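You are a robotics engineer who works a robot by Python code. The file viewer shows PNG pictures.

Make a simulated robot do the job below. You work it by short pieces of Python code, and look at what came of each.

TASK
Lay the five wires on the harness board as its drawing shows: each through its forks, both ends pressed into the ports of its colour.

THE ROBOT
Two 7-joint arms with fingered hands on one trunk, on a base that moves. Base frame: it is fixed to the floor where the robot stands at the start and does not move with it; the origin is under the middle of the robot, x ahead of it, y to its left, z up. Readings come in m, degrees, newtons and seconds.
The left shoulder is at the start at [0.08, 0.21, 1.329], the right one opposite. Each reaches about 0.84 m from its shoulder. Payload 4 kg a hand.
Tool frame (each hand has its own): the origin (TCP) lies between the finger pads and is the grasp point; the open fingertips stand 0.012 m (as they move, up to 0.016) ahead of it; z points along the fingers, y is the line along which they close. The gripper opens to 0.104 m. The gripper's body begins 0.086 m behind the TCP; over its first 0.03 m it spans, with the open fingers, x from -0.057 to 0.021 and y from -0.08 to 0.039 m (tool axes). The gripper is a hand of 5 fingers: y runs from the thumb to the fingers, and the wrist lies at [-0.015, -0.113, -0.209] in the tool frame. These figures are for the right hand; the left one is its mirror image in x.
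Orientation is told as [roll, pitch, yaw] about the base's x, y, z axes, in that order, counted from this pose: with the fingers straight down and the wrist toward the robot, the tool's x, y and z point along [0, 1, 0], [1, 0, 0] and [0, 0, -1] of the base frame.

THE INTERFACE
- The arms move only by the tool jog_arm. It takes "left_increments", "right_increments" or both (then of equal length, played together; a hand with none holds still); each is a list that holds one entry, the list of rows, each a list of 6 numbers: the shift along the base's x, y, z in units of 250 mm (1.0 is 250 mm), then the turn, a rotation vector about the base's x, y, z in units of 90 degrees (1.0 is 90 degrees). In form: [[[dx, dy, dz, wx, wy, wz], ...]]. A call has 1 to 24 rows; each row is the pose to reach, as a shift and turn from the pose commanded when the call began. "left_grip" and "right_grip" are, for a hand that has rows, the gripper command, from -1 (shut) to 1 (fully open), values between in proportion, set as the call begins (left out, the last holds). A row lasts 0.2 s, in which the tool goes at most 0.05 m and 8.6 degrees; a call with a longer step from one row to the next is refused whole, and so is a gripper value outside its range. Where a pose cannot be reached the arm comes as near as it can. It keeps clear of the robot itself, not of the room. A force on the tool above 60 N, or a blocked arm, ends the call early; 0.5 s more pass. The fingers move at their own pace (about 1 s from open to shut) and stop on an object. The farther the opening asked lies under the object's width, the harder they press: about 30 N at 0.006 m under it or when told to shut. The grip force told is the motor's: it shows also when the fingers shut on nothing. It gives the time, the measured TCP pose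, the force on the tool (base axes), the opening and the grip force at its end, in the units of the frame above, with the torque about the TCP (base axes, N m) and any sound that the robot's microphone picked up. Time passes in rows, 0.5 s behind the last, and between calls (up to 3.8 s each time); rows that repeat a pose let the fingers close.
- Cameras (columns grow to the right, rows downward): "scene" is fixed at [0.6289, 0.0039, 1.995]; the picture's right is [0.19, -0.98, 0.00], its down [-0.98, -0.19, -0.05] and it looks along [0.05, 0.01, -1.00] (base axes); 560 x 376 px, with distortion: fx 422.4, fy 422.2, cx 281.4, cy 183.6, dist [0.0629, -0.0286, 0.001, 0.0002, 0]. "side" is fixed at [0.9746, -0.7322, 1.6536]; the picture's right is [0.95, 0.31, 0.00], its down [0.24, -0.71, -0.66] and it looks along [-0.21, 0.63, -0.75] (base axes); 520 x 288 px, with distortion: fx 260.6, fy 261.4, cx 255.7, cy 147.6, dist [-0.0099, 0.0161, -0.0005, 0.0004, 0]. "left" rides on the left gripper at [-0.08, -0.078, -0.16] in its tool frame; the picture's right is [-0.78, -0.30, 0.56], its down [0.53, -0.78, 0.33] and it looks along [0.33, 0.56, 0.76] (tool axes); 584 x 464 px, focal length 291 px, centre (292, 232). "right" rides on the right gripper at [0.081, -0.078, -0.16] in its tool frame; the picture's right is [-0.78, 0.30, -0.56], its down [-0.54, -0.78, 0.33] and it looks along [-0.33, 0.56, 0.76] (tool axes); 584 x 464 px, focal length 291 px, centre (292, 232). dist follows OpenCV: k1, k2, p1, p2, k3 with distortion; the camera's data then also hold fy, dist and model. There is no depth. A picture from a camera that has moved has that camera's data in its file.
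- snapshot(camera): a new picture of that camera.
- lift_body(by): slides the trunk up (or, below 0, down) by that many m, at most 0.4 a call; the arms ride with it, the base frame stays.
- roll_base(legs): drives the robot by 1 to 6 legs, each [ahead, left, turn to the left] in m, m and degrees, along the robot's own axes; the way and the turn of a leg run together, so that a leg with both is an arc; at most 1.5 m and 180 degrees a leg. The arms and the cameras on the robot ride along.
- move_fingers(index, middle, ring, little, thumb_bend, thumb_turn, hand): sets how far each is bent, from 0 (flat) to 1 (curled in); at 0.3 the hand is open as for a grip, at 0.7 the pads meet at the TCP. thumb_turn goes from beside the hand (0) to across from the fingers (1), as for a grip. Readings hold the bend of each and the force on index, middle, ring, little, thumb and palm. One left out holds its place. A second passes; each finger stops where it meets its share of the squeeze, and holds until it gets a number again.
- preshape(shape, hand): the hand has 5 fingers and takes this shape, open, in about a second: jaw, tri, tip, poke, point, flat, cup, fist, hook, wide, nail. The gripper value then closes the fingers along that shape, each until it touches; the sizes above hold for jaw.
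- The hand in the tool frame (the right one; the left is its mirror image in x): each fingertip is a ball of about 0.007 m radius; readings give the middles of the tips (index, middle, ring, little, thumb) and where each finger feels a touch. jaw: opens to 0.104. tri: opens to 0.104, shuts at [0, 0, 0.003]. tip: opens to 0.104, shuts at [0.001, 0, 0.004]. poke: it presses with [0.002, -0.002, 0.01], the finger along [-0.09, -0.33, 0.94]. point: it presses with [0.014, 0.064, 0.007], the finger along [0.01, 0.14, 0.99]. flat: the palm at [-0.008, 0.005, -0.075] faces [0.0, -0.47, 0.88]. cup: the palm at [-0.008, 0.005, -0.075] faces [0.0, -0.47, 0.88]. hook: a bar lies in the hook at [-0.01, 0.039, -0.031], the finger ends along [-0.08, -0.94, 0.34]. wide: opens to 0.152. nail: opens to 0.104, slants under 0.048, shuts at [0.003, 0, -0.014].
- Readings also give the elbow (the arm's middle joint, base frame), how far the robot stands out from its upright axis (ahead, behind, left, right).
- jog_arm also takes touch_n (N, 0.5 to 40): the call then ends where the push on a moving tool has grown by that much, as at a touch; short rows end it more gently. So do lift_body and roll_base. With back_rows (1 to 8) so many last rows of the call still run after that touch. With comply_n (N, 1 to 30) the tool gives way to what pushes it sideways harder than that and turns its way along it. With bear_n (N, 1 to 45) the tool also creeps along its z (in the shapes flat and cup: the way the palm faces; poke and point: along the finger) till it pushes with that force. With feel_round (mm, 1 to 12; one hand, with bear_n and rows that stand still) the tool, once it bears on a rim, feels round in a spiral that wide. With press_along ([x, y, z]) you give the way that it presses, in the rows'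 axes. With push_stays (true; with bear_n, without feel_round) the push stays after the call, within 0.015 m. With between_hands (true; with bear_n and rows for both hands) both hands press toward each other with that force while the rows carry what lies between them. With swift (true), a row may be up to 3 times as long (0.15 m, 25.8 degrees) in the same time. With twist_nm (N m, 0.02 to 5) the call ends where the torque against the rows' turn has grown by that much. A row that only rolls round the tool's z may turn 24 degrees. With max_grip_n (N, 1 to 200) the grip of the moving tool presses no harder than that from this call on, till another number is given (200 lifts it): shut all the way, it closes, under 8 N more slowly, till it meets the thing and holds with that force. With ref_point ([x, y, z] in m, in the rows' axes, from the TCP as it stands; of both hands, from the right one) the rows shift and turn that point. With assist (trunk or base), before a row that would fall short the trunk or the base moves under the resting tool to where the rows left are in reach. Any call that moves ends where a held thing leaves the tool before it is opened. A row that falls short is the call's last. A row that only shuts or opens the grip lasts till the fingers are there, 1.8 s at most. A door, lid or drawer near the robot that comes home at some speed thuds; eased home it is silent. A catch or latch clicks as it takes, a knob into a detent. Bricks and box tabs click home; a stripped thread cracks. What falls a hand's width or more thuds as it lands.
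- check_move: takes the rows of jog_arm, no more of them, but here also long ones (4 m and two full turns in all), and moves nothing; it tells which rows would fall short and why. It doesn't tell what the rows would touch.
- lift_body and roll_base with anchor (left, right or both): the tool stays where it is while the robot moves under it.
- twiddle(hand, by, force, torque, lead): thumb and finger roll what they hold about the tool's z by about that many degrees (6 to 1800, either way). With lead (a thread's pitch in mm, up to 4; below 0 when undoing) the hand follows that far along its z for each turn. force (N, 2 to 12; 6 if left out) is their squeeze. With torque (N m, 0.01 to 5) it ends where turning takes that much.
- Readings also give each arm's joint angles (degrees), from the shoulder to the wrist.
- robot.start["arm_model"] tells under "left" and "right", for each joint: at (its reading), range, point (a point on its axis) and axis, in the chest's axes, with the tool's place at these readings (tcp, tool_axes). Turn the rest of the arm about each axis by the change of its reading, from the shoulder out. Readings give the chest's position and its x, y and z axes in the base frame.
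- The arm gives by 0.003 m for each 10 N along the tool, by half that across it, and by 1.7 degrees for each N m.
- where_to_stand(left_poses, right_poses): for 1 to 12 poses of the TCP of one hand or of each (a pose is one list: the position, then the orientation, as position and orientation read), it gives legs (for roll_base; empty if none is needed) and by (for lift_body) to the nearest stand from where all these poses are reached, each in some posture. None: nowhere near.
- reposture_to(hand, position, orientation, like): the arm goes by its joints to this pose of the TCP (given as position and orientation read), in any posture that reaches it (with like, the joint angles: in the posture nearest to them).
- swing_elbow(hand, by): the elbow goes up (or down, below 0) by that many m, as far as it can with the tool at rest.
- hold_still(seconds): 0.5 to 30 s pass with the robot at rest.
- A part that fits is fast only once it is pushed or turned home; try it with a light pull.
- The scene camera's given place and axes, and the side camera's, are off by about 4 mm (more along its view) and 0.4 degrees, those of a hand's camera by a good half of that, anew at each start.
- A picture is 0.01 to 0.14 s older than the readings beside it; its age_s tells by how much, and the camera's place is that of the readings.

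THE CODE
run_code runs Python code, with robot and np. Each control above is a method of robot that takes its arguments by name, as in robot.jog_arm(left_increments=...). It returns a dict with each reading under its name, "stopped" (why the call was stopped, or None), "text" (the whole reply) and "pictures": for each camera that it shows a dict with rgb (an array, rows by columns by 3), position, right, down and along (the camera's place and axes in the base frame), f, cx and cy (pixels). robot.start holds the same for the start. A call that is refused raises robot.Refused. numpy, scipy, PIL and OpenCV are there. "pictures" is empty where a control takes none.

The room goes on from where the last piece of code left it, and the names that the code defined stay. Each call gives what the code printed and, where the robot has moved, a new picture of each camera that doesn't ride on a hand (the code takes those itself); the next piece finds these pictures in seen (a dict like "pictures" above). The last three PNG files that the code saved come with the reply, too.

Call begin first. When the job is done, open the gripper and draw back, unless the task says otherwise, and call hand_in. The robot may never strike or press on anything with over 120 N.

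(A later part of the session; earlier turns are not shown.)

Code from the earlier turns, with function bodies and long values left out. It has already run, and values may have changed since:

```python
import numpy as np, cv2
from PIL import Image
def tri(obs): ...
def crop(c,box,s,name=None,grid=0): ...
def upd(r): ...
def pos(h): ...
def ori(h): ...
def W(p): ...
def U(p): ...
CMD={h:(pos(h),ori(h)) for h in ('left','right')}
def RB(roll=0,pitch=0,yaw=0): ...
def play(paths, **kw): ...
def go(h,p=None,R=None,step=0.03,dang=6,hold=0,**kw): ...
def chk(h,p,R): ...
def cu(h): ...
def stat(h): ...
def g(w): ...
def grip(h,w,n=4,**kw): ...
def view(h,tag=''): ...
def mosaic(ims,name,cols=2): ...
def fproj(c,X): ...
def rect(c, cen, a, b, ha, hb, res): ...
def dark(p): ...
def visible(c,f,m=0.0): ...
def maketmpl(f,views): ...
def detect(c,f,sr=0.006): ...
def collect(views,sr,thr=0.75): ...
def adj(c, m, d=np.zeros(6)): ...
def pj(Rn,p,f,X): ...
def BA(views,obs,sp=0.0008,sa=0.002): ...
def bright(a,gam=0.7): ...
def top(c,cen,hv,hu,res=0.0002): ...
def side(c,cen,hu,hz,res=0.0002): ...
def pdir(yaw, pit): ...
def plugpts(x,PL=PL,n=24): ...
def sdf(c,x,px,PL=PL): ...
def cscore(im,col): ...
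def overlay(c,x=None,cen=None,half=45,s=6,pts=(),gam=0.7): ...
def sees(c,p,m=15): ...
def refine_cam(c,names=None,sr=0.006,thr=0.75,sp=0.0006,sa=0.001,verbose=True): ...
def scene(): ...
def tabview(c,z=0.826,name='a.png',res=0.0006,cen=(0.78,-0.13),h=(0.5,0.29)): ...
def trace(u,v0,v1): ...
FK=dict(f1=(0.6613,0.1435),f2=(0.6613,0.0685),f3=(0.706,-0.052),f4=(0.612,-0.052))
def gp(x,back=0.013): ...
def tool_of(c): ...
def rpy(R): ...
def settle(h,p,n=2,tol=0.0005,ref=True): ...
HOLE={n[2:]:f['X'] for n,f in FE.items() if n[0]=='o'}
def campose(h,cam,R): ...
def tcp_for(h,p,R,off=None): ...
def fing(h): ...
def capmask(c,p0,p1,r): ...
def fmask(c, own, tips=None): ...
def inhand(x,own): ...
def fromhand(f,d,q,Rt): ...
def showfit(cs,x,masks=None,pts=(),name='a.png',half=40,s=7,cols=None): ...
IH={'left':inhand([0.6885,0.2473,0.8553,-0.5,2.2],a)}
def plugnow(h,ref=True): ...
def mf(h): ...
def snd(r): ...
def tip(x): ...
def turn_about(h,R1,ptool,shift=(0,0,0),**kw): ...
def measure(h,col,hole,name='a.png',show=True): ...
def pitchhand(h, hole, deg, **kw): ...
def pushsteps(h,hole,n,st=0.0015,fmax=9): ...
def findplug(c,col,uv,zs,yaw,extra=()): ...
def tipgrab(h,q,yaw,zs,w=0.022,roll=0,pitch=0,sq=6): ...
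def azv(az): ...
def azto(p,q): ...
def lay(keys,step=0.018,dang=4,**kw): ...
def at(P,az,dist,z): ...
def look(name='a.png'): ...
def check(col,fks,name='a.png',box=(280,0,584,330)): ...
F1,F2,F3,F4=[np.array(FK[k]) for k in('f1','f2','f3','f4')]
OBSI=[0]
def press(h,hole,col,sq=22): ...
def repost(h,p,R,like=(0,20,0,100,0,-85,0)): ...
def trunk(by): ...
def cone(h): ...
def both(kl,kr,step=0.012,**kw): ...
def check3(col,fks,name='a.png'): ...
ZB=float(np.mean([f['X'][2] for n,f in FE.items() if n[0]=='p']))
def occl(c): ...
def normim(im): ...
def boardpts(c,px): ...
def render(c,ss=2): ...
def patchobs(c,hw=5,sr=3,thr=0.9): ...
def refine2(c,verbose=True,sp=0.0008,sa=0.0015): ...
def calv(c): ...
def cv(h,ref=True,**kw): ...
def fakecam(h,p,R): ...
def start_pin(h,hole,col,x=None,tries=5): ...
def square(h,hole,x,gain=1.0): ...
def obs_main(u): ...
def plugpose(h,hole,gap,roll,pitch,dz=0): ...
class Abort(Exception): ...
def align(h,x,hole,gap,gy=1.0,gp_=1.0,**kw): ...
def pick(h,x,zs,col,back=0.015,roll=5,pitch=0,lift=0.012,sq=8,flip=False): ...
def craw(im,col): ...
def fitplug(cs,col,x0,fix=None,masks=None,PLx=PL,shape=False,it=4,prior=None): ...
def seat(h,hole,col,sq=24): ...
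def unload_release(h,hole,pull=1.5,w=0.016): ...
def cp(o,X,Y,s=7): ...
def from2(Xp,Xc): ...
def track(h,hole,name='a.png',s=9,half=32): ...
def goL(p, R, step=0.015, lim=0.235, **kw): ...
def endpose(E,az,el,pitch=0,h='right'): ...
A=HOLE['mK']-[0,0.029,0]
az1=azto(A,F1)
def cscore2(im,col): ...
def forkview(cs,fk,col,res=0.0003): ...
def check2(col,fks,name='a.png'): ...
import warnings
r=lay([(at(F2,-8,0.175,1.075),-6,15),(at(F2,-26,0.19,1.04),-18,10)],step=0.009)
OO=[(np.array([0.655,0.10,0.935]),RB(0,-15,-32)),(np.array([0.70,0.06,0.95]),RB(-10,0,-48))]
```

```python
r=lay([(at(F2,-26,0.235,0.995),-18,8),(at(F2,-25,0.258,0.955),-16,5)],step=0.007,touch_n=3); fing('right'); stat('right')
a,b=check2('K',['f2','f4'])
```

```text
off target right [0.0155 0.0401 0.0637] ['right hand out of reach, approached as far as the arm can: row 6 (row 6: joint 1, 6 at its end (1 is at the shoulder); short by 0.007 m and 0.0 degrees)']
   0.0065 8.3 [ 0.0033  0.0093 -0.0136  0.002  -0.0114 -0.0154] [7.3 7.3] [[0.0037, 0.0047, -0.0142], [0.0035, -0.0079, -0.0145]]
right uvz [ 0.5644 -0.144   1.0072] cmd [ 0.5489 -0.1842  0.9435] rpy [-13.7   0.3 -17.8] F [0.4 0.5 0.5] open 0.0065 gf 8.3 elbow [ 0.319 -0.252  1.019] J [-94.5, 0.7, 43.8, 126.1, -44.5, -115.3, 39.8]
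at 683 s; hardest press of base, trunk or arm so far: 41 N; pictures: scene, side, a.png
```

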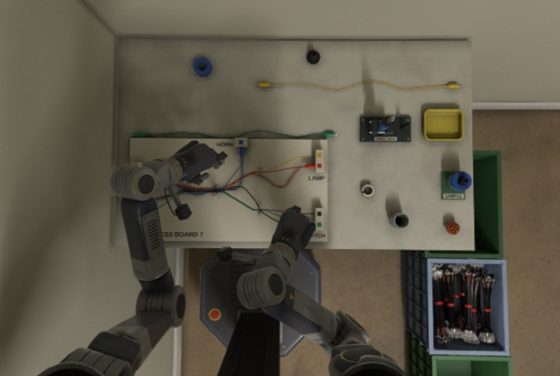

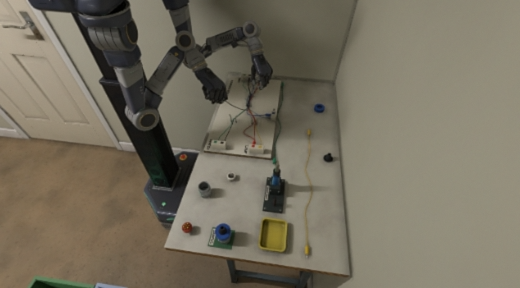

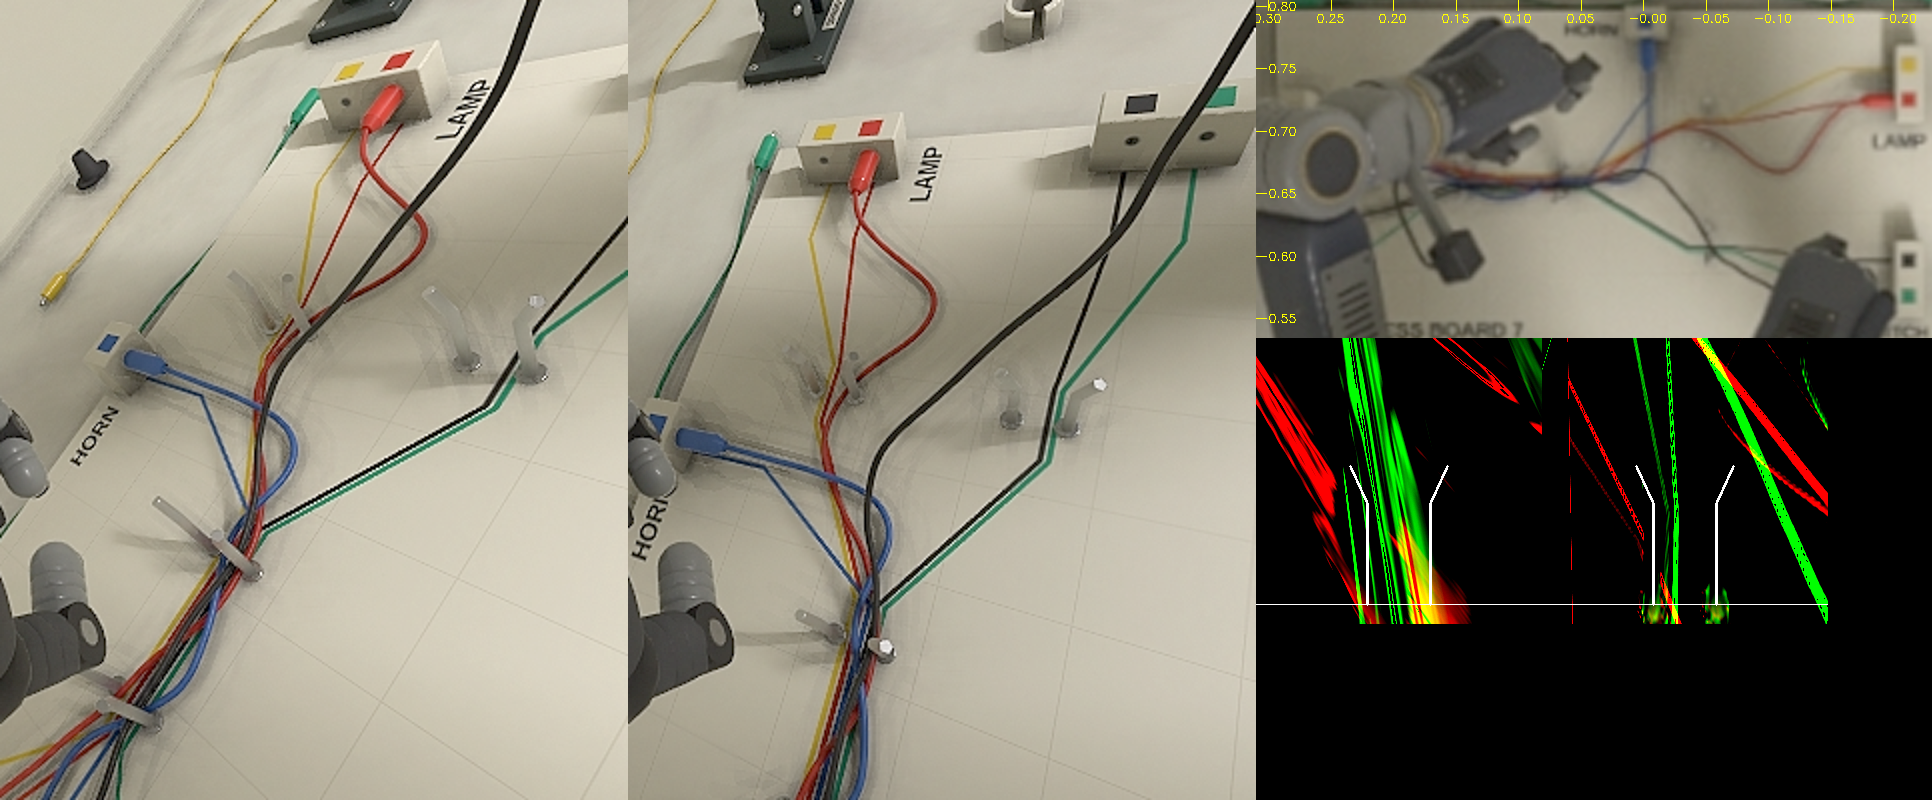

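```python
_play=play
def play(paths,**kw):
    r=_play(paths,**kw)
    for h in paths:
        if np.linalg.norm(pos(h)-CMD[h][0])>0.012 and 'out of reach' in r['text']:
            CMD[h]=(pos(h),ori(h)); raise Abort('fell short')
    return r
def base(leg):
    r=upd(robot.roll_base(legs=[leg],anchor='both'))
    for h in CMD: CMD[h]=(pos(h),ori(h))
    xy=r['robot x, y, heading']; print('base',U([xy[0],xy[1],0]),xy[2]); stat('left'); stat('right')
base([-0.08,-0.02,0]); fing('right')
for k in [(at(F2,-27,0.235,0.995),-15,8),(at(F2,-26,0.258,0.955),-12,5),([0.575,-0.165,0.915],-5,0),([0.597,-0.148,0.86],0,0,-12)]:
    print(chk('right',*endpose(*k)).split('\n')[0])
```

```text
base [ 0.1774 -0.0516  0.    ] 10.2
left uvz [0.7006 0.0613 0.9505] cmd [0.7006 0.0613 0.9505] rpy [-10.1  -0.1 -47.5] F [ 0.5 -0.8 -0.4] open 0.0177 gf 0.1 elbow [0.384 0.127 1.05 ] J [-11.4, 29.8, 20.7, 78.9, 25.1, -91.5, -48.1]
right uvz [ 0.5648 -0.1428  1.0061] cmd [ 0.5648 -0.1428  1.0061] rpy [-13.7   0.3 -17.8] F [-1.2  0.6  0.9] open 0.0065 gf 7.4 elbow [ 0.244 -0.165  1.036] J [-87.2, 20.8, 54.5, 112.5, -53.1, -98.7, 23.8]
   0.0065 7.4 [ 0.0033  0.0093 -0.0136  0.002  -0.0114 -0.0154] [7.1 7.2] [[0.0042, 0.005, -0.0144], [0.0027, -0.0071, -0.0146]]
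every row is in reach
every row is in reach
every row is in reach
every row is in reach
at 685 s; hardest press of base, trunk or arm so far: 41 N; pictures: scene, side
```

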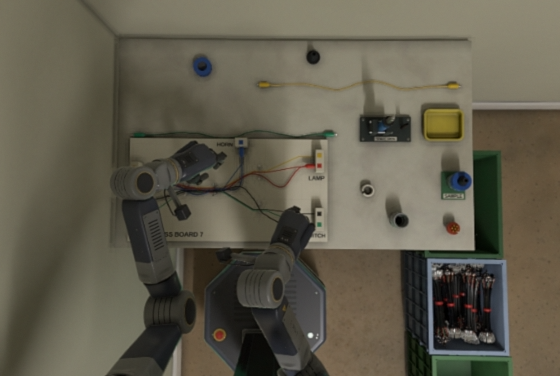

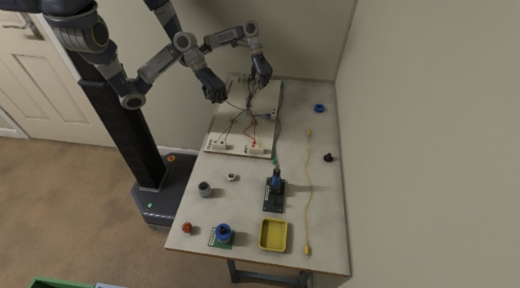

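```python
CMD['right']=(CMD['right'][0],CMD['right'][1])
r=lay([(at(F2,-28,0.24,0.99),-15,8),(at(F2,-28,0.258,0.96),-12,5)],step=0.006); fing('right'); stat('right')
a,b=check2('K',['f2','f4'])
```

```text
0.0065 8.0 [ 0.0033  0.0093 -0.0136  0.002  -0.0114 -0.0154] [7.1 7.2] [[0.0041, 0.0053, -0.0145], [0.0029, -0.0074, -0.015]]
right uvz [ 0.5372 -0.1791  0.9503] cmd [ 0.5381 -0.1783  0.9485] rpy [-10.1   0.2 -12.2] F [-0.8  0.8 -0.6] open 0.0065 gf 8.0 elbow [ 0.237 -0.324  1.025] J [-88.1, -9.6, 47.4, 119.3, -27.8, -95.8, 43.8]
at 690 s; hardest press of base, trunk or arm so far: 41 N; pictures: scene, side, a.png
```

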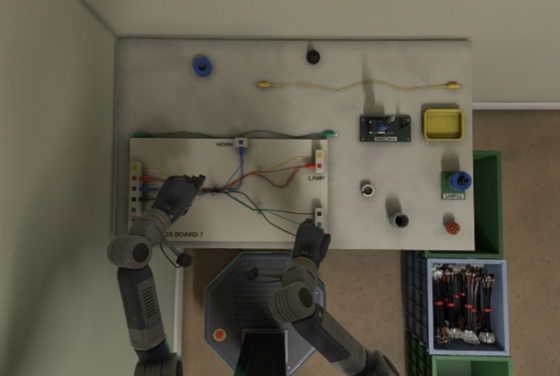

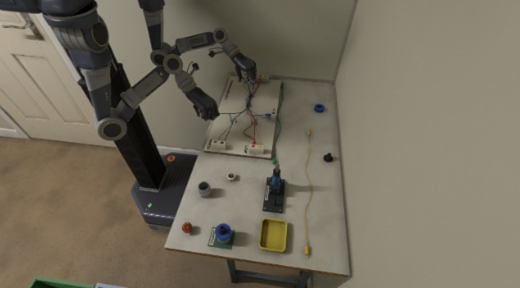

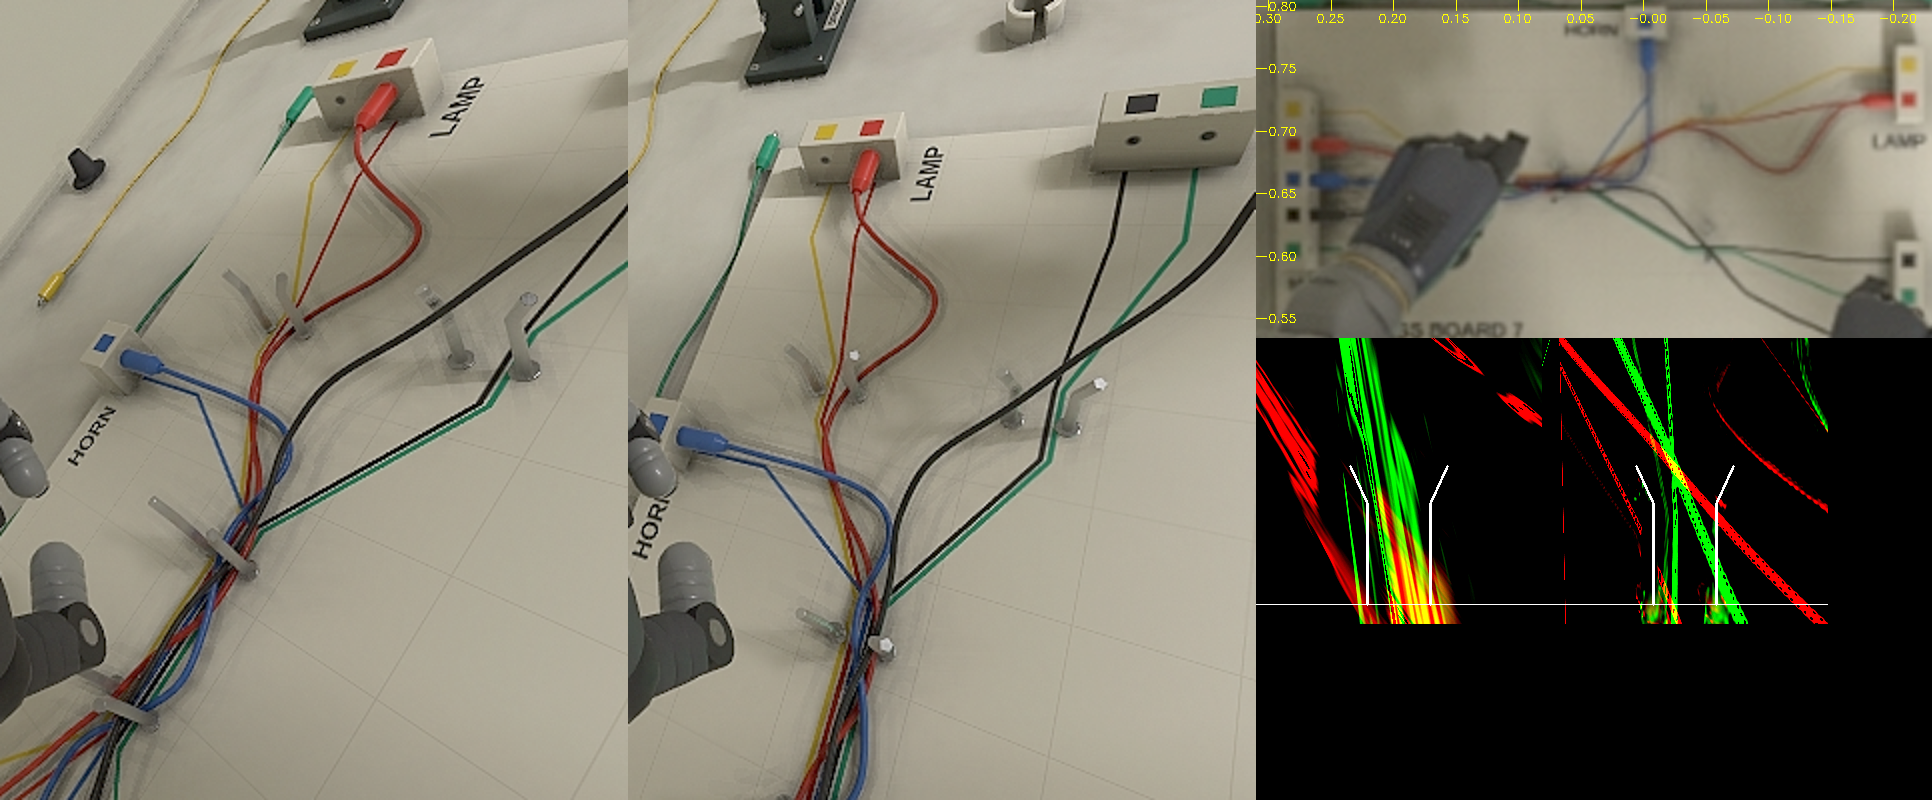

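```python
r=lay([(at(F2,-27,0.262,0.915),-12,0),([0.59,-0.18,0.905],-5,0),([0.63,-0.175,0.90],-5,0)],step=0.008); a=cv('left',False)
r=lay([([0.615,-0.15,0.885],-15,0,-5),([0.597,-0.147,0.862],0,0,-12)],step=0.006,touch_n=3); fing('right'); stat('right')
Ro=RB(0,-30,-82); po=campose('left',(0.59,0.035,1.01),Ro); print(po,fproj(fakecam('left',po,Ro),W(HOLE['sK'])),chk('left',po,Ro).split('\n')[0])
goL(po,Ro,step=0.025); stat('left')
x,cs=track('right','sK'); mosaic([bright(a['rgb']),bright(cs[1]['rgb']),bright(cs[0]['rgb'])],'b.png',3)
```

```text
0.0061 7.9 [ 0.0033  0.0093 -0.0136  0.0015 -0.0112 -0.0143] [6.9 6.9] [[0.0027, 0.0043, -0.0139], [0.0042, -0.007, -0.0152]]
right uvz [ 0.6015 -0.1665  0.8488] cmd [ 0.6016 -0.165   0.8495] rpy [ -5.1 -11.9   0.2] F [-0.3 -0.6 -0.5] open 0.0061 gf 7.9 elbow [ 0.236 -0.379  1.044] J [-87.6, -20.6, 43.3, 99.2, -30.0, -56.4, 59.4]
[ 0.6901 -0.0995  0.9105] [432.9017 198.8323] every row is in reach
left uvz [ 0.6905 -0.0997  0.9131] cmd [ 0.6901 -0.0995  0.9105] rpy [  0.1 -29.8 -82. ] F [ 1.5  0.3 -0.5] open 0.0177 gf 0.0 elbow [0.376 0.117 1.046] J [-16.9, 28.7, 16.2, 56.9, 59.8, -77.5, -90.6]
tracked [ 0.5994 -0.1762  0.8633] [-177.9    0.3] tip-hole mm [ 2.7 15.5  6.8]
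at 703 s; hardest press of base, trunk or arm so far: 41 N; pictures: scene, side, a.png, b.png
```

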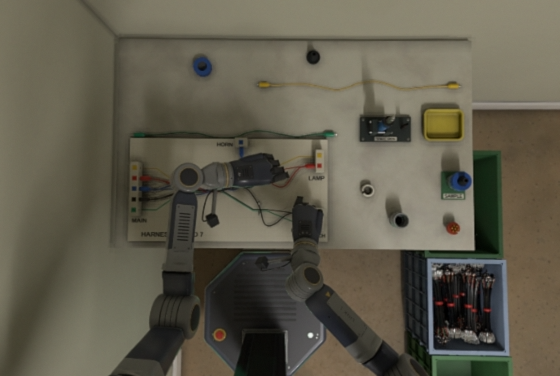

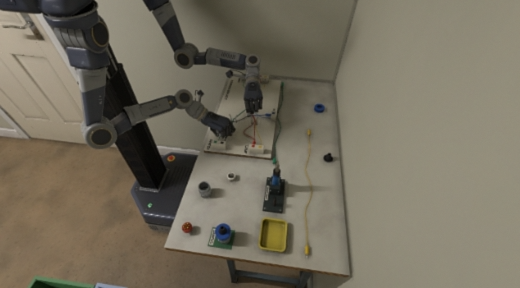

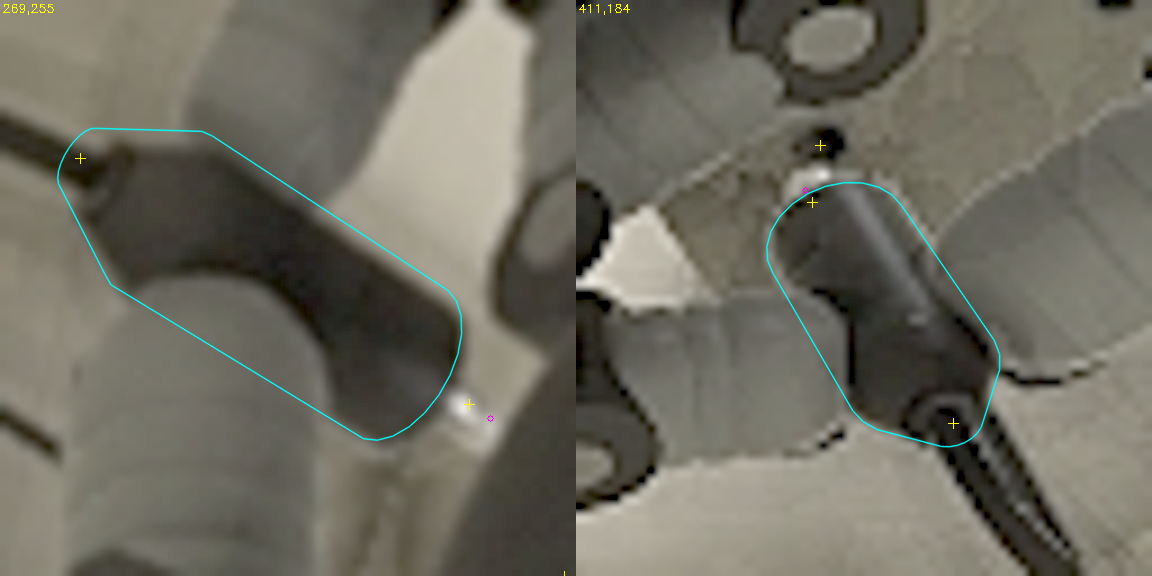

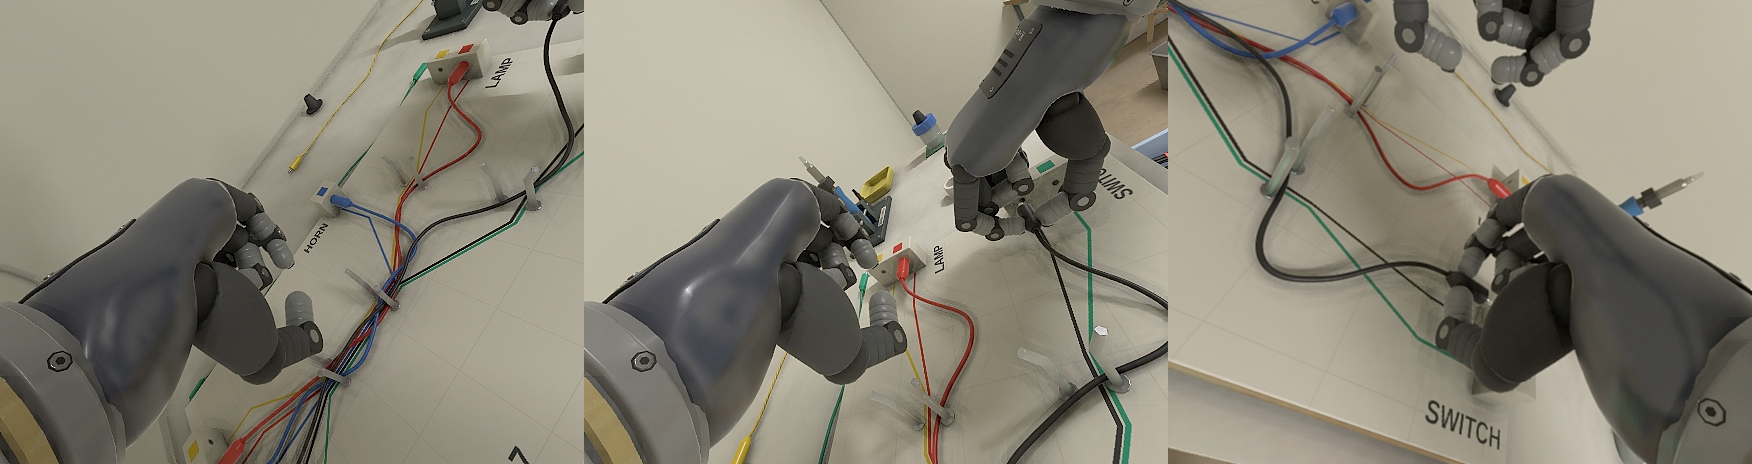

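```python
def manual(h,cs,o0,o1,b0,b1,c0,c1,s=9):
    Xp,e=tri([(cs[0],cp(o0,*b0,s)),(cs[1],cp(o1,*b1,s))]); Xc,e2=tri([(cs[0],cp(o0,*c0,s)),(cs[1],cp(o1,*c1,s))])
    Xp=U(Xp);Xc=U(Xc); x=from2(Xp,Xc); IH[h]=inhand(x,cs[0]); print(x,'len',np.linalg.norm(Xp-Xc),e,e2,IH[h]); return x
xf=fitplug(cs,'K',x,masks=[fmask(c,cs[0]) for c in cs]); print('fit',xf)
x=manual('right',cs,(269,255),(411,184),(472,422),(234,188),(103,180),(372,418))
align('right',x,'sK',0.005,gp_=0.7)
x,cs=track('right','sK',None); align('right',x,'sK',0.003,0,0)
x,cs=track('right','sK'); fing('right')
```

```text
fit [   0.6005   -0.178     0.861  -175.683    -4.2203]
[   0.599    -0.1775    0.863  -179.1614    2.0753] len 0.03452750216230539 [array([ 0.9, -0.2]), array([0.6, 0.4])] [array([-0.4,  0.1]), array([-0.3, -0.2])] (array([-0.0129, -0.0015, -0.0119]), array([-0.9984,  0.0172,  0.0531]))
tracked [ 0.597  -0.1868  0.8571] [179.8   1.1] tip-hole mm [-0.1  4.9  0.7]
tracked [ 0.597  -0.1882  0.8566] [179.8   1.1] tip-hole mm [-0.1  3.5  0.2]
   0.006 7.5 [ 0.0033  0.0093 -0.0136  0.003  -0.0115 -0.015 ] [7.  6.9] [[0.0044, 0.0046, -0.0138], [0.0031, -0.007, -0.0145]]
at 705 s; hardest press of base, trunk or arm so far: 41 N; pictures: scene, side, a.png
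```

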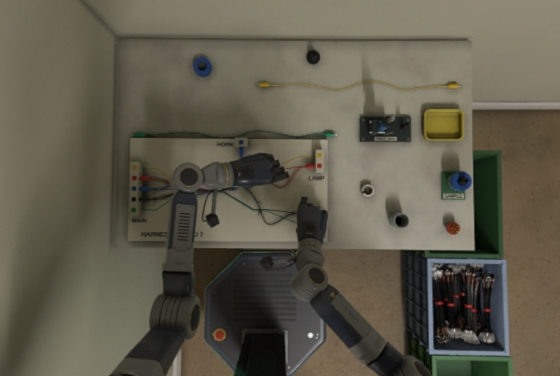

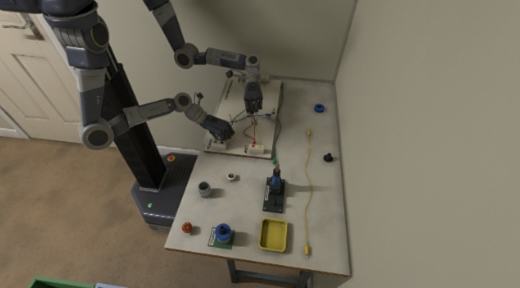

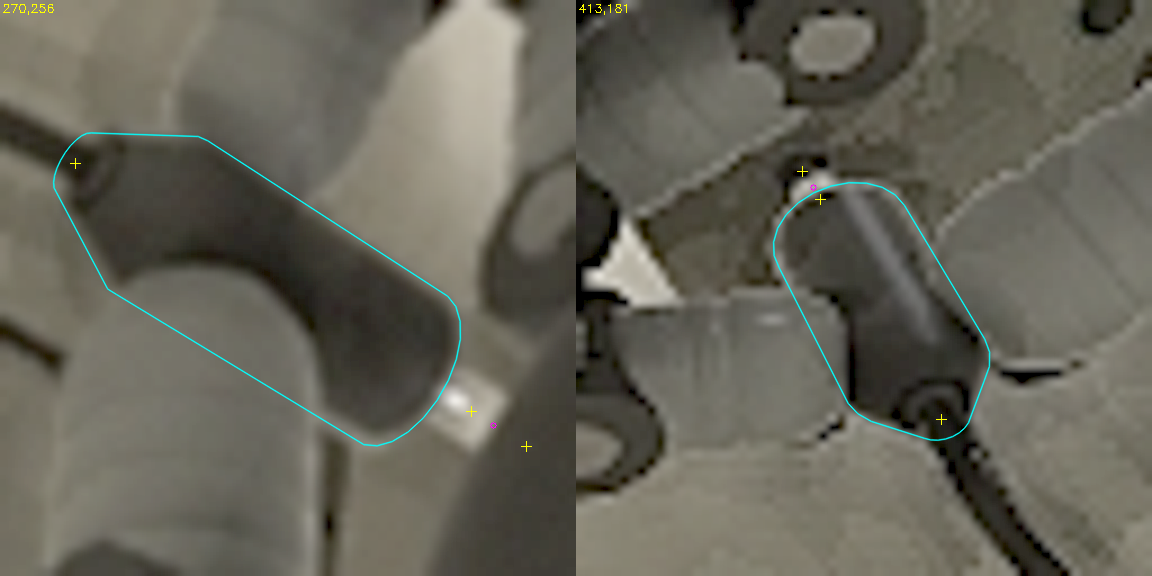

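```python
go('right',cu('right')+[0,-0.002,-0.0004],hold=1)
r=pushsteps('right','sK',5,st=0.002,fmax=2.8)
x,cs=track('right','sK')
```

```text
cmd [ 0.6    -0.1798  0.8421] face-hole mm [-0.2  9.4 -0.5] F [-0.   0.1 -0.3] [7.1, 0.0, 0.1, 0.0, 7.2, 0.1] []
cmd [ 0.6    -0.1818  0.8421] face-hole mm [-0.   7.1  0.2] F [0.7 1.5 0. ] [7.6, 0.0, 0.1, 0.0, 7.1, 0.0] []
cmd [ 0.6    -0.1838  0.8421] face-hole mm [-0.1  6.8  0.6] F [ 0.1  2.4 -0.1] [7.6, 0.0, 0.1, 0.1, 7.2, 0.0] []
cmd [ 0.6    -0.1858  0.8421] face-hole mm [-0.1  5.2  0.5] F [0.2 5.4 0.3] [7.9, 0.0, 0.1, 0.1, 7.3, 0.0] []
tracked [ 0.597  -0.1955  0.857 ] [180.    1.1] tip-hole mm [-0.2 -3.8  0.7]
at 708 s; hardest press of base, trunk or arm so far: 41 N; pictures: scene, side, a.png
```

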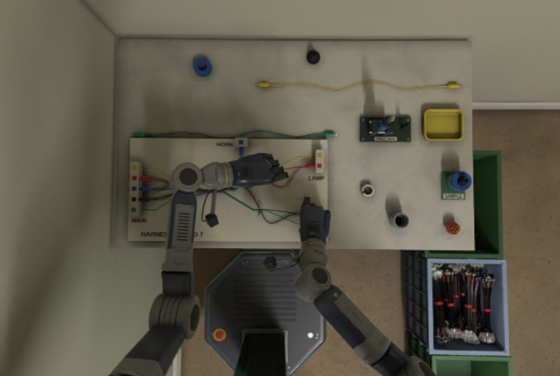

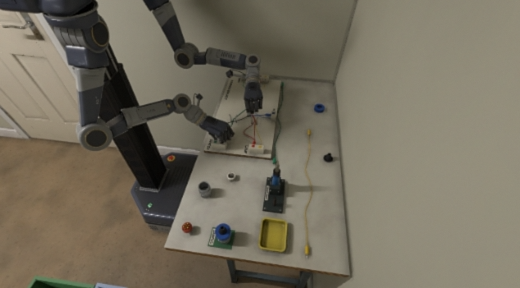

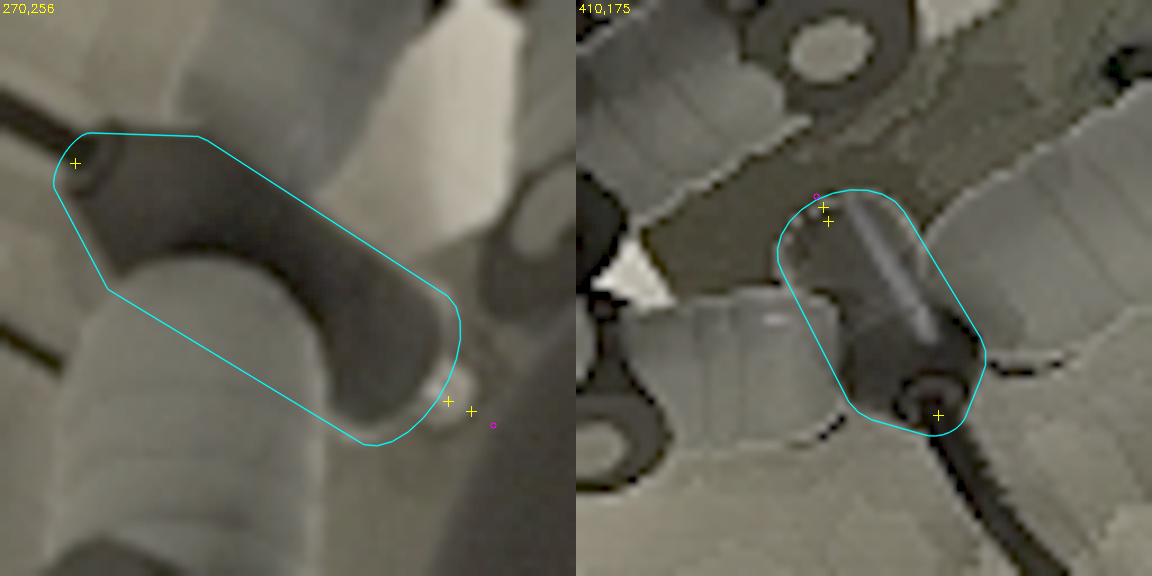

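```python
grip('right',0,n=3,max_grip_n=26); r=pushsteps('right','sK',6,st=0.003,fmax=14); track('right','sK')
import inspect
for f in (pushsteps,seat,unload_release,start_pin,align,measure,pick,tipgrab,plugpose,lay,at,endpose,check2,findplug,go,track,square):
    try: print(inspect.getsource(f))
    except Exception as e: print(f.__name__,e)
```

```text
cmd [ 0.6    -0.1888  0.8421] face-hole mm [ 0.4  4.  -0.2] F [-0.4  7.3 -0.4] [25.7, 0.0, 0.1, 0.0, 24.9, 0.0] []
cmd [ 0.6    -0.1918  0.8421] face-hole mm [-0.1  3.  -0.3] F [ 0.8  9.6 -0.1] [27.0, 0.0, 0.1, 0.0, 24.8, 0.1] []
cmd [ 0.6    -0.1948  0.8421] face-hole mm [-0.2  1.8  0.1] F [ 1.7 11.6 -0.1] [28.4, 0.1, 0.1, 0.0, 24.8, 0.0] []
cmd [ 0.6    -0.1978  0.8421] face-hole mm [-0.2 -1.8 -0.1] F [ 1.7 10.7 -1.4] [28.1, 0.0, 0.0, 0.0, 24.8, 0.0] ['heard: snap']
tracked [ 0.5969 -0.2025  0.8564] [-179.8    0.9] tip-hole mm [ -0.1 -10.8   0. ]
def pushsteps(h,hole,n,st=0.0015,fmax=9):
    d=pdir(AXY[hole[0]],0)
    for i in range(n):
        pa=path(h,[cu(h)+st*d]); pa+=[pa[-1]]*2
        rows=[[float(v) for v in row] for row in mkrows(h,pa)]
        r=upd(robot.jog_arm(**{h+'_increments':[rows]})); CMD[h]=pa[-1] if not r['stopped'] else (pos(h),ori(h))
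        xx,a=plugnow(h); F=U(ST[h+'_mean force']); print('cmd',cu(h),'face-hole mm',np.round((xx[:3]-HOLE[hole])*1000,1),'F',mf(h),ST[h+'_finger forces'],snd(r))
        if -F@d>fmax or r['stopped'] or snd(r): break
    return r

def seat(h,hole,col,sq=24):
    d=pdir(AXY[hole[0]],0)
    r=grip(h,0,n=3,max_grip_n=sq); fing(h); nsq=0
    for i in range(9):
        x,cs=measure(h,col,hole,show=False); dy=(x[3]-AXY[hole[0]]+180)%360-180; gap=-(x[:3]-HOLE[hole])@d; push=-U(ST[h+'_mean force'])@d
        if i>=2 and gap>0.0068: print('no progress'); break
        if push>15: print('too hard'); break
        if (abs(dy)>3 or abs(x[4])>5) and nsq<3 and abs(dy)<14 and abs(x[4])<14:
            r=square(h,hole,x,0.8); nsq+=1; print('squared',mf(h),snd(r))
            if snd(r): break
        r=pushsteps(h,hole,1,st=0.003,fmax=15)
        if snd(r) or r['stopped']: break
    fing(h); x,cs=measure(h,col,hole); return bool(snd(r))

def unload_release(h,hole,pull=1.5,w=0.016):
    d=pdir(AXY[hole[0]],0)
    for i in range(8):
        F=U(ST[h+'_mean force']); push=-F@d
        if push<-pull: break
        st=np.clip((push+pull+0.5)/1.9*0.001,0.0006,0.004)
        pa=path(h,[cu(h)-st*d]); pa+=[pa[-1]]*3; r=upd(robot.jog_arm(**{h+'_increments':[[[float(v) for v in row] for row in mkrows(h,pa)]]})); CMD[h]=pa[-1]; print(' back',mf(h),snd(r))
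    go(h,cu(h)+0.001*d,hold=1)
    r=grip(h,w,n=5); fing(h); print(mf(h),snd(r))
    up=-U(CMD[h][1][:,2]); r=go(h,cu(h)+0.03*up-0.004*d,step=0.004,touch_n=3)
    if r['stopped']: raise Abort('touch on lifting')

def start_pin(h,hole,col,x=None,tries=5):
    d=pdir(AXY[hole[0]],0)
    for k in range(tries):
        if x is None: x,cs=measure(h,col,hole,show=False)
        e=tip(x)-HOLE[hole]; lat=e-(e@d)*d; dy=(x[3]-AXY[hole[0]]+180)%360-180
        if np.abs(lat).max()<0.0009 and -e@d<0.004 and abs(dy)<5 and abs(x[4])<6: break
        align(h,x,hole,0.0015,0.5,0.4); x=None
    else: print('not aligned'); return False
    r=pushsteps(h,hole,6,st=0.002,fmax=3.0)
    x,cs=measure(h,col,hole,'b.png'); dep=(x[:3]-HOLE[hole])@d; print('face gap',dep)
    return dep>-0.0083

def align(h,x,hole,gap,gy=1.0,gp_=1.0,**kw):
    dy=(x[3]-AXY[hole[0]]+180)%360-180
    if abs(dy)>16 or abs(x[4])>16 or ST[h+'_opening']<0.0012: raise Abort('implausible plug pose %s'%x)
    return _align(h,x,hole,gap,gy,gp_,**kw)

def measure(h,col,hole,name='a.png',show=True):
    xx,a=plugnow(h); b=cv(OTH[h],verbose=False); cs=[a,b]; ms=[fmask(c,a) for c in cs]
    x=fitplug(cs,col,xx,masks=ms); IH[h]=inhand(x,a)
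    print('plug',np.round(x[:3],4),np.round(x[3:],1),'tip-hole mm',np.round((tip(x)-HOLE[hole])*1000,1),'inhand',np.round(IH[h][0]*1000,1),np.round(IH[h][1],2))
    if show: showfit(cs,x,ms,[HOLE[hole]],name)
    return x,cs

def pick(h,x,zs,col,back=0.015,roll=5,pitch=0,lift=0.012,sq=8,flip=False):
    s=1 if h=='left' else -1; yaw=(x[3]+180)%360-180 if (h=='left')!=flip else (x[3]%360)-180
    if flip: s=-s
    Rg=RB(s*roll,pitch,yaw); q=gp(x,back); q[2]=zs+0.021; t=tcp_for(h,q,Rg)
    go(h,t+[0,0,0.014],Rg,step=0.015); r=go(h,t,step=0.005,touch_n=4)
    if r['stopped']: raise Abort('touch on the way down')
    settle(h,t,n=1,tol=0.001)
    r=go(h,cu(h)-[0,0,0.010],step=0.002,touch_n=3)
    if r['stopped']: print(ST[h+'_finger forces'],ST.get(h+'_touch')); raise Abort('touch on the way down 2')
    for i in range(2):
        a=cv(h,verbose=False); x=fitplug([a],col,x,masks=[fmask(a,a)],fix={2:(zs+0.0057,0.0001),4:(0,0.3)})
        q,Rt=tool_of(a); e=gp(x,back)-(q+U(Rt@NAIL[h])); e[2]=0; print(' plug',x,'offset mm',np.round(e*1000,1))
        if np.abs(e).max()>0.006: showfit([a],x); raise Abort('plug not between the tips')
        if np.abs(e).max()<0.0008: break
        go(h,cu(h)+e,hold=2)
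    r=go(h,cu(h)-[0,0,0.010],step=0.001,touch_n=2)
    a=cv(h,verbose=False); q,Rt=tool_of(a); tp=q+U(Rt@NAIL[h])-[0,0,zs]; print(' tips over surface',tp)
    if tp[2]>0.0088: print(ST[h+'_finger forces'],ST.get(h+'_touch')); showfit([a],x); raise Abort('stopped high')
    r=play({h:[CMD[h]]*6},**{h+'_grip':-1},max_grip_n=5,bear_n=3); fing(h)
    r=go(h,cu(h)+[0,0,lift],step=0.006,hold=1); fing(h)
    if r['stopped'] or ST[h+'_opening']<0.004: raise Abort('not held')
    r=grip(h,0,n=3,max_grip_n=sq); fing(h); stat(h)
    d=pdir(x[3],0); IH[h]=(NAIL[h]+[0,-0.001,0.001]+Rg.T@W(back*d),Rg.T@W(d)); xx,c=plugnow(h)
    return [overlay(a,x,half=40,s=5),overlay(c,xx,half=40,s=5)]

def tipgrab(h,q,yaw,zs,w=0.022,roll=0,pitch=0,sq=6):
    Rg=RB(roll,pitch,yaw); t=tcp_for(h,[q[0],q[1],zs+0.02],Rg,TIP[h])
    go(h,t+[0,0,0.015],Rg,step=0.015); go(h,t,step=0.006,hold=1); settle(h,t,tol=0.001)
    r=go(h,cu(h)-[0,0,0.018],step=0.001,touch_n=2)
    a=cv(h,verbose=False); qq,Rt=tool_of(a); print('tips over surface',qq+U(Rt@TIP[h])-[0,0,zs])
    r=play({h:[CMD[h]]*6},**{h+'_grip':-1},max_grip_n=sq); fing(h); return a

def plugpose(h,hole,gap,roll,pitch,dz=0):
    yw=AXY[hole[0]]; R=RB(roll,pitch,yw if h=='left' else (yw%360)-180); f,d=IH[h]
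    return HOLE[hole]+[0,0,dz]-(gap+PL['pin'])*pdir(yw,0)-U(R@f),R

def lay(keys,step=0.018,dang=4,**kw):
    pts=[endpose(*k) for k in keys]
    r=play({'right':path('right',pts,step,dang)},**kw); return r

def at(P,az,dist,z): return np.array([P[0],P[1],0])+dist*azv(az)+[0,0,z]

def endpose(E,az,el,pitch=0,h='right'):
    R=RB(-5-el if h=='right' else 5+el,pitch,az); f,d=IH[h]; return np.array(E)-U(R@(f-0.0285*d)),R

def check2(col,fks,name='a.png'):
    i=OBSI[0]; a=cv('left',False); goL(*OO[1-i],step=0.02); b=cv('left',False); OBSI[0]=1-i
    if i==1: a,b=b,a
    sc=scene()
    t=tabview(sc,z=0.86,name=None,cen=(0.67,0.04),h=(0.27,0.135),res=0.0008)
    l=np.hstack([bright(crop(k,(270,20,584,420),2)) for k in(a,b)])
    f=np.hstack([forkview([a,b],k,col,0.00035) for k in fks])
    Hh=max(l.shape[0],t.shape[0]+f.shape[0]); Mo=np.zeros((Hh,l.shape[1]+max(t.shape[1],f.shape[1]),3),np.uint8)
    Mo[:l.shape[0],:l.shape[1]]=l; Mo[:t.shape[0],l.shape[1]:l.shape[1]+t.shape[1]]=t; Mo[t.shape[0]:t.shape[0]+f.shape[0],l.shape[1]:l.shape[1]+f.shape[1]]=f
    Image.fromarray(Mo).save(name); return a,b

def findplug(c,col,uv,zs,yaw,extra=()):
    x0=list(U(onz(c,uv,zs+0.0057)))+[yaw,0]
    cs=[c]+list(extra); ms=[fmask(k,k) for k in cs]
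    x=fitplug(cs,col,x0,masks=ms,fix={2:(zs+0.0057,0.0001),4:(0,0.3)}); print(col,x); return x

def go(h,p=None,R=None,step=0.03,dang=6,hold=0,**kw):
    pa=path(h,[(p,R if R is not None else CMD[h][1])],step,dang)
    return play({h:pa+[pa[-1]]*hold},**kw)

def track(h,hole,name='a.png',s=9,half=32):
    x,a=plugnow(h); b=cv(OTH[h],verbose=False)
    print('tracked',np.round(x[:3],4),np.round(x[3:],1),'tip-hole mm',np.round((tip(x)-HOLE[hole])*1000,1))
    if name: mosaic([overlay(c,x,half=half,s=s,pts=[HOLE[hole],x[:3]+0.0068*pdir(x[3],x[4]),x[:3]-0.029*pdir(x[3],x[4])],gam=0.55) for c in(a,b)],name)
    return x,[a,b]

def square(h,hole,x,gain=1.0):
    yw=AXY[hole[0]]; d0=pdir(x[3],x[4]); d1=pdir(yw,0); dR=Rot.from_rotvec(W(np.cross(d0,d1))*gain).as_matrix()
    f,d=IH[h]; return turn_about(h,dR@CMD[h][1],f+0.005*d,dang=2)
at 712 s; hardest press of base, trunk or arm so far: 41 N; pictures: scene, side, a.png
```

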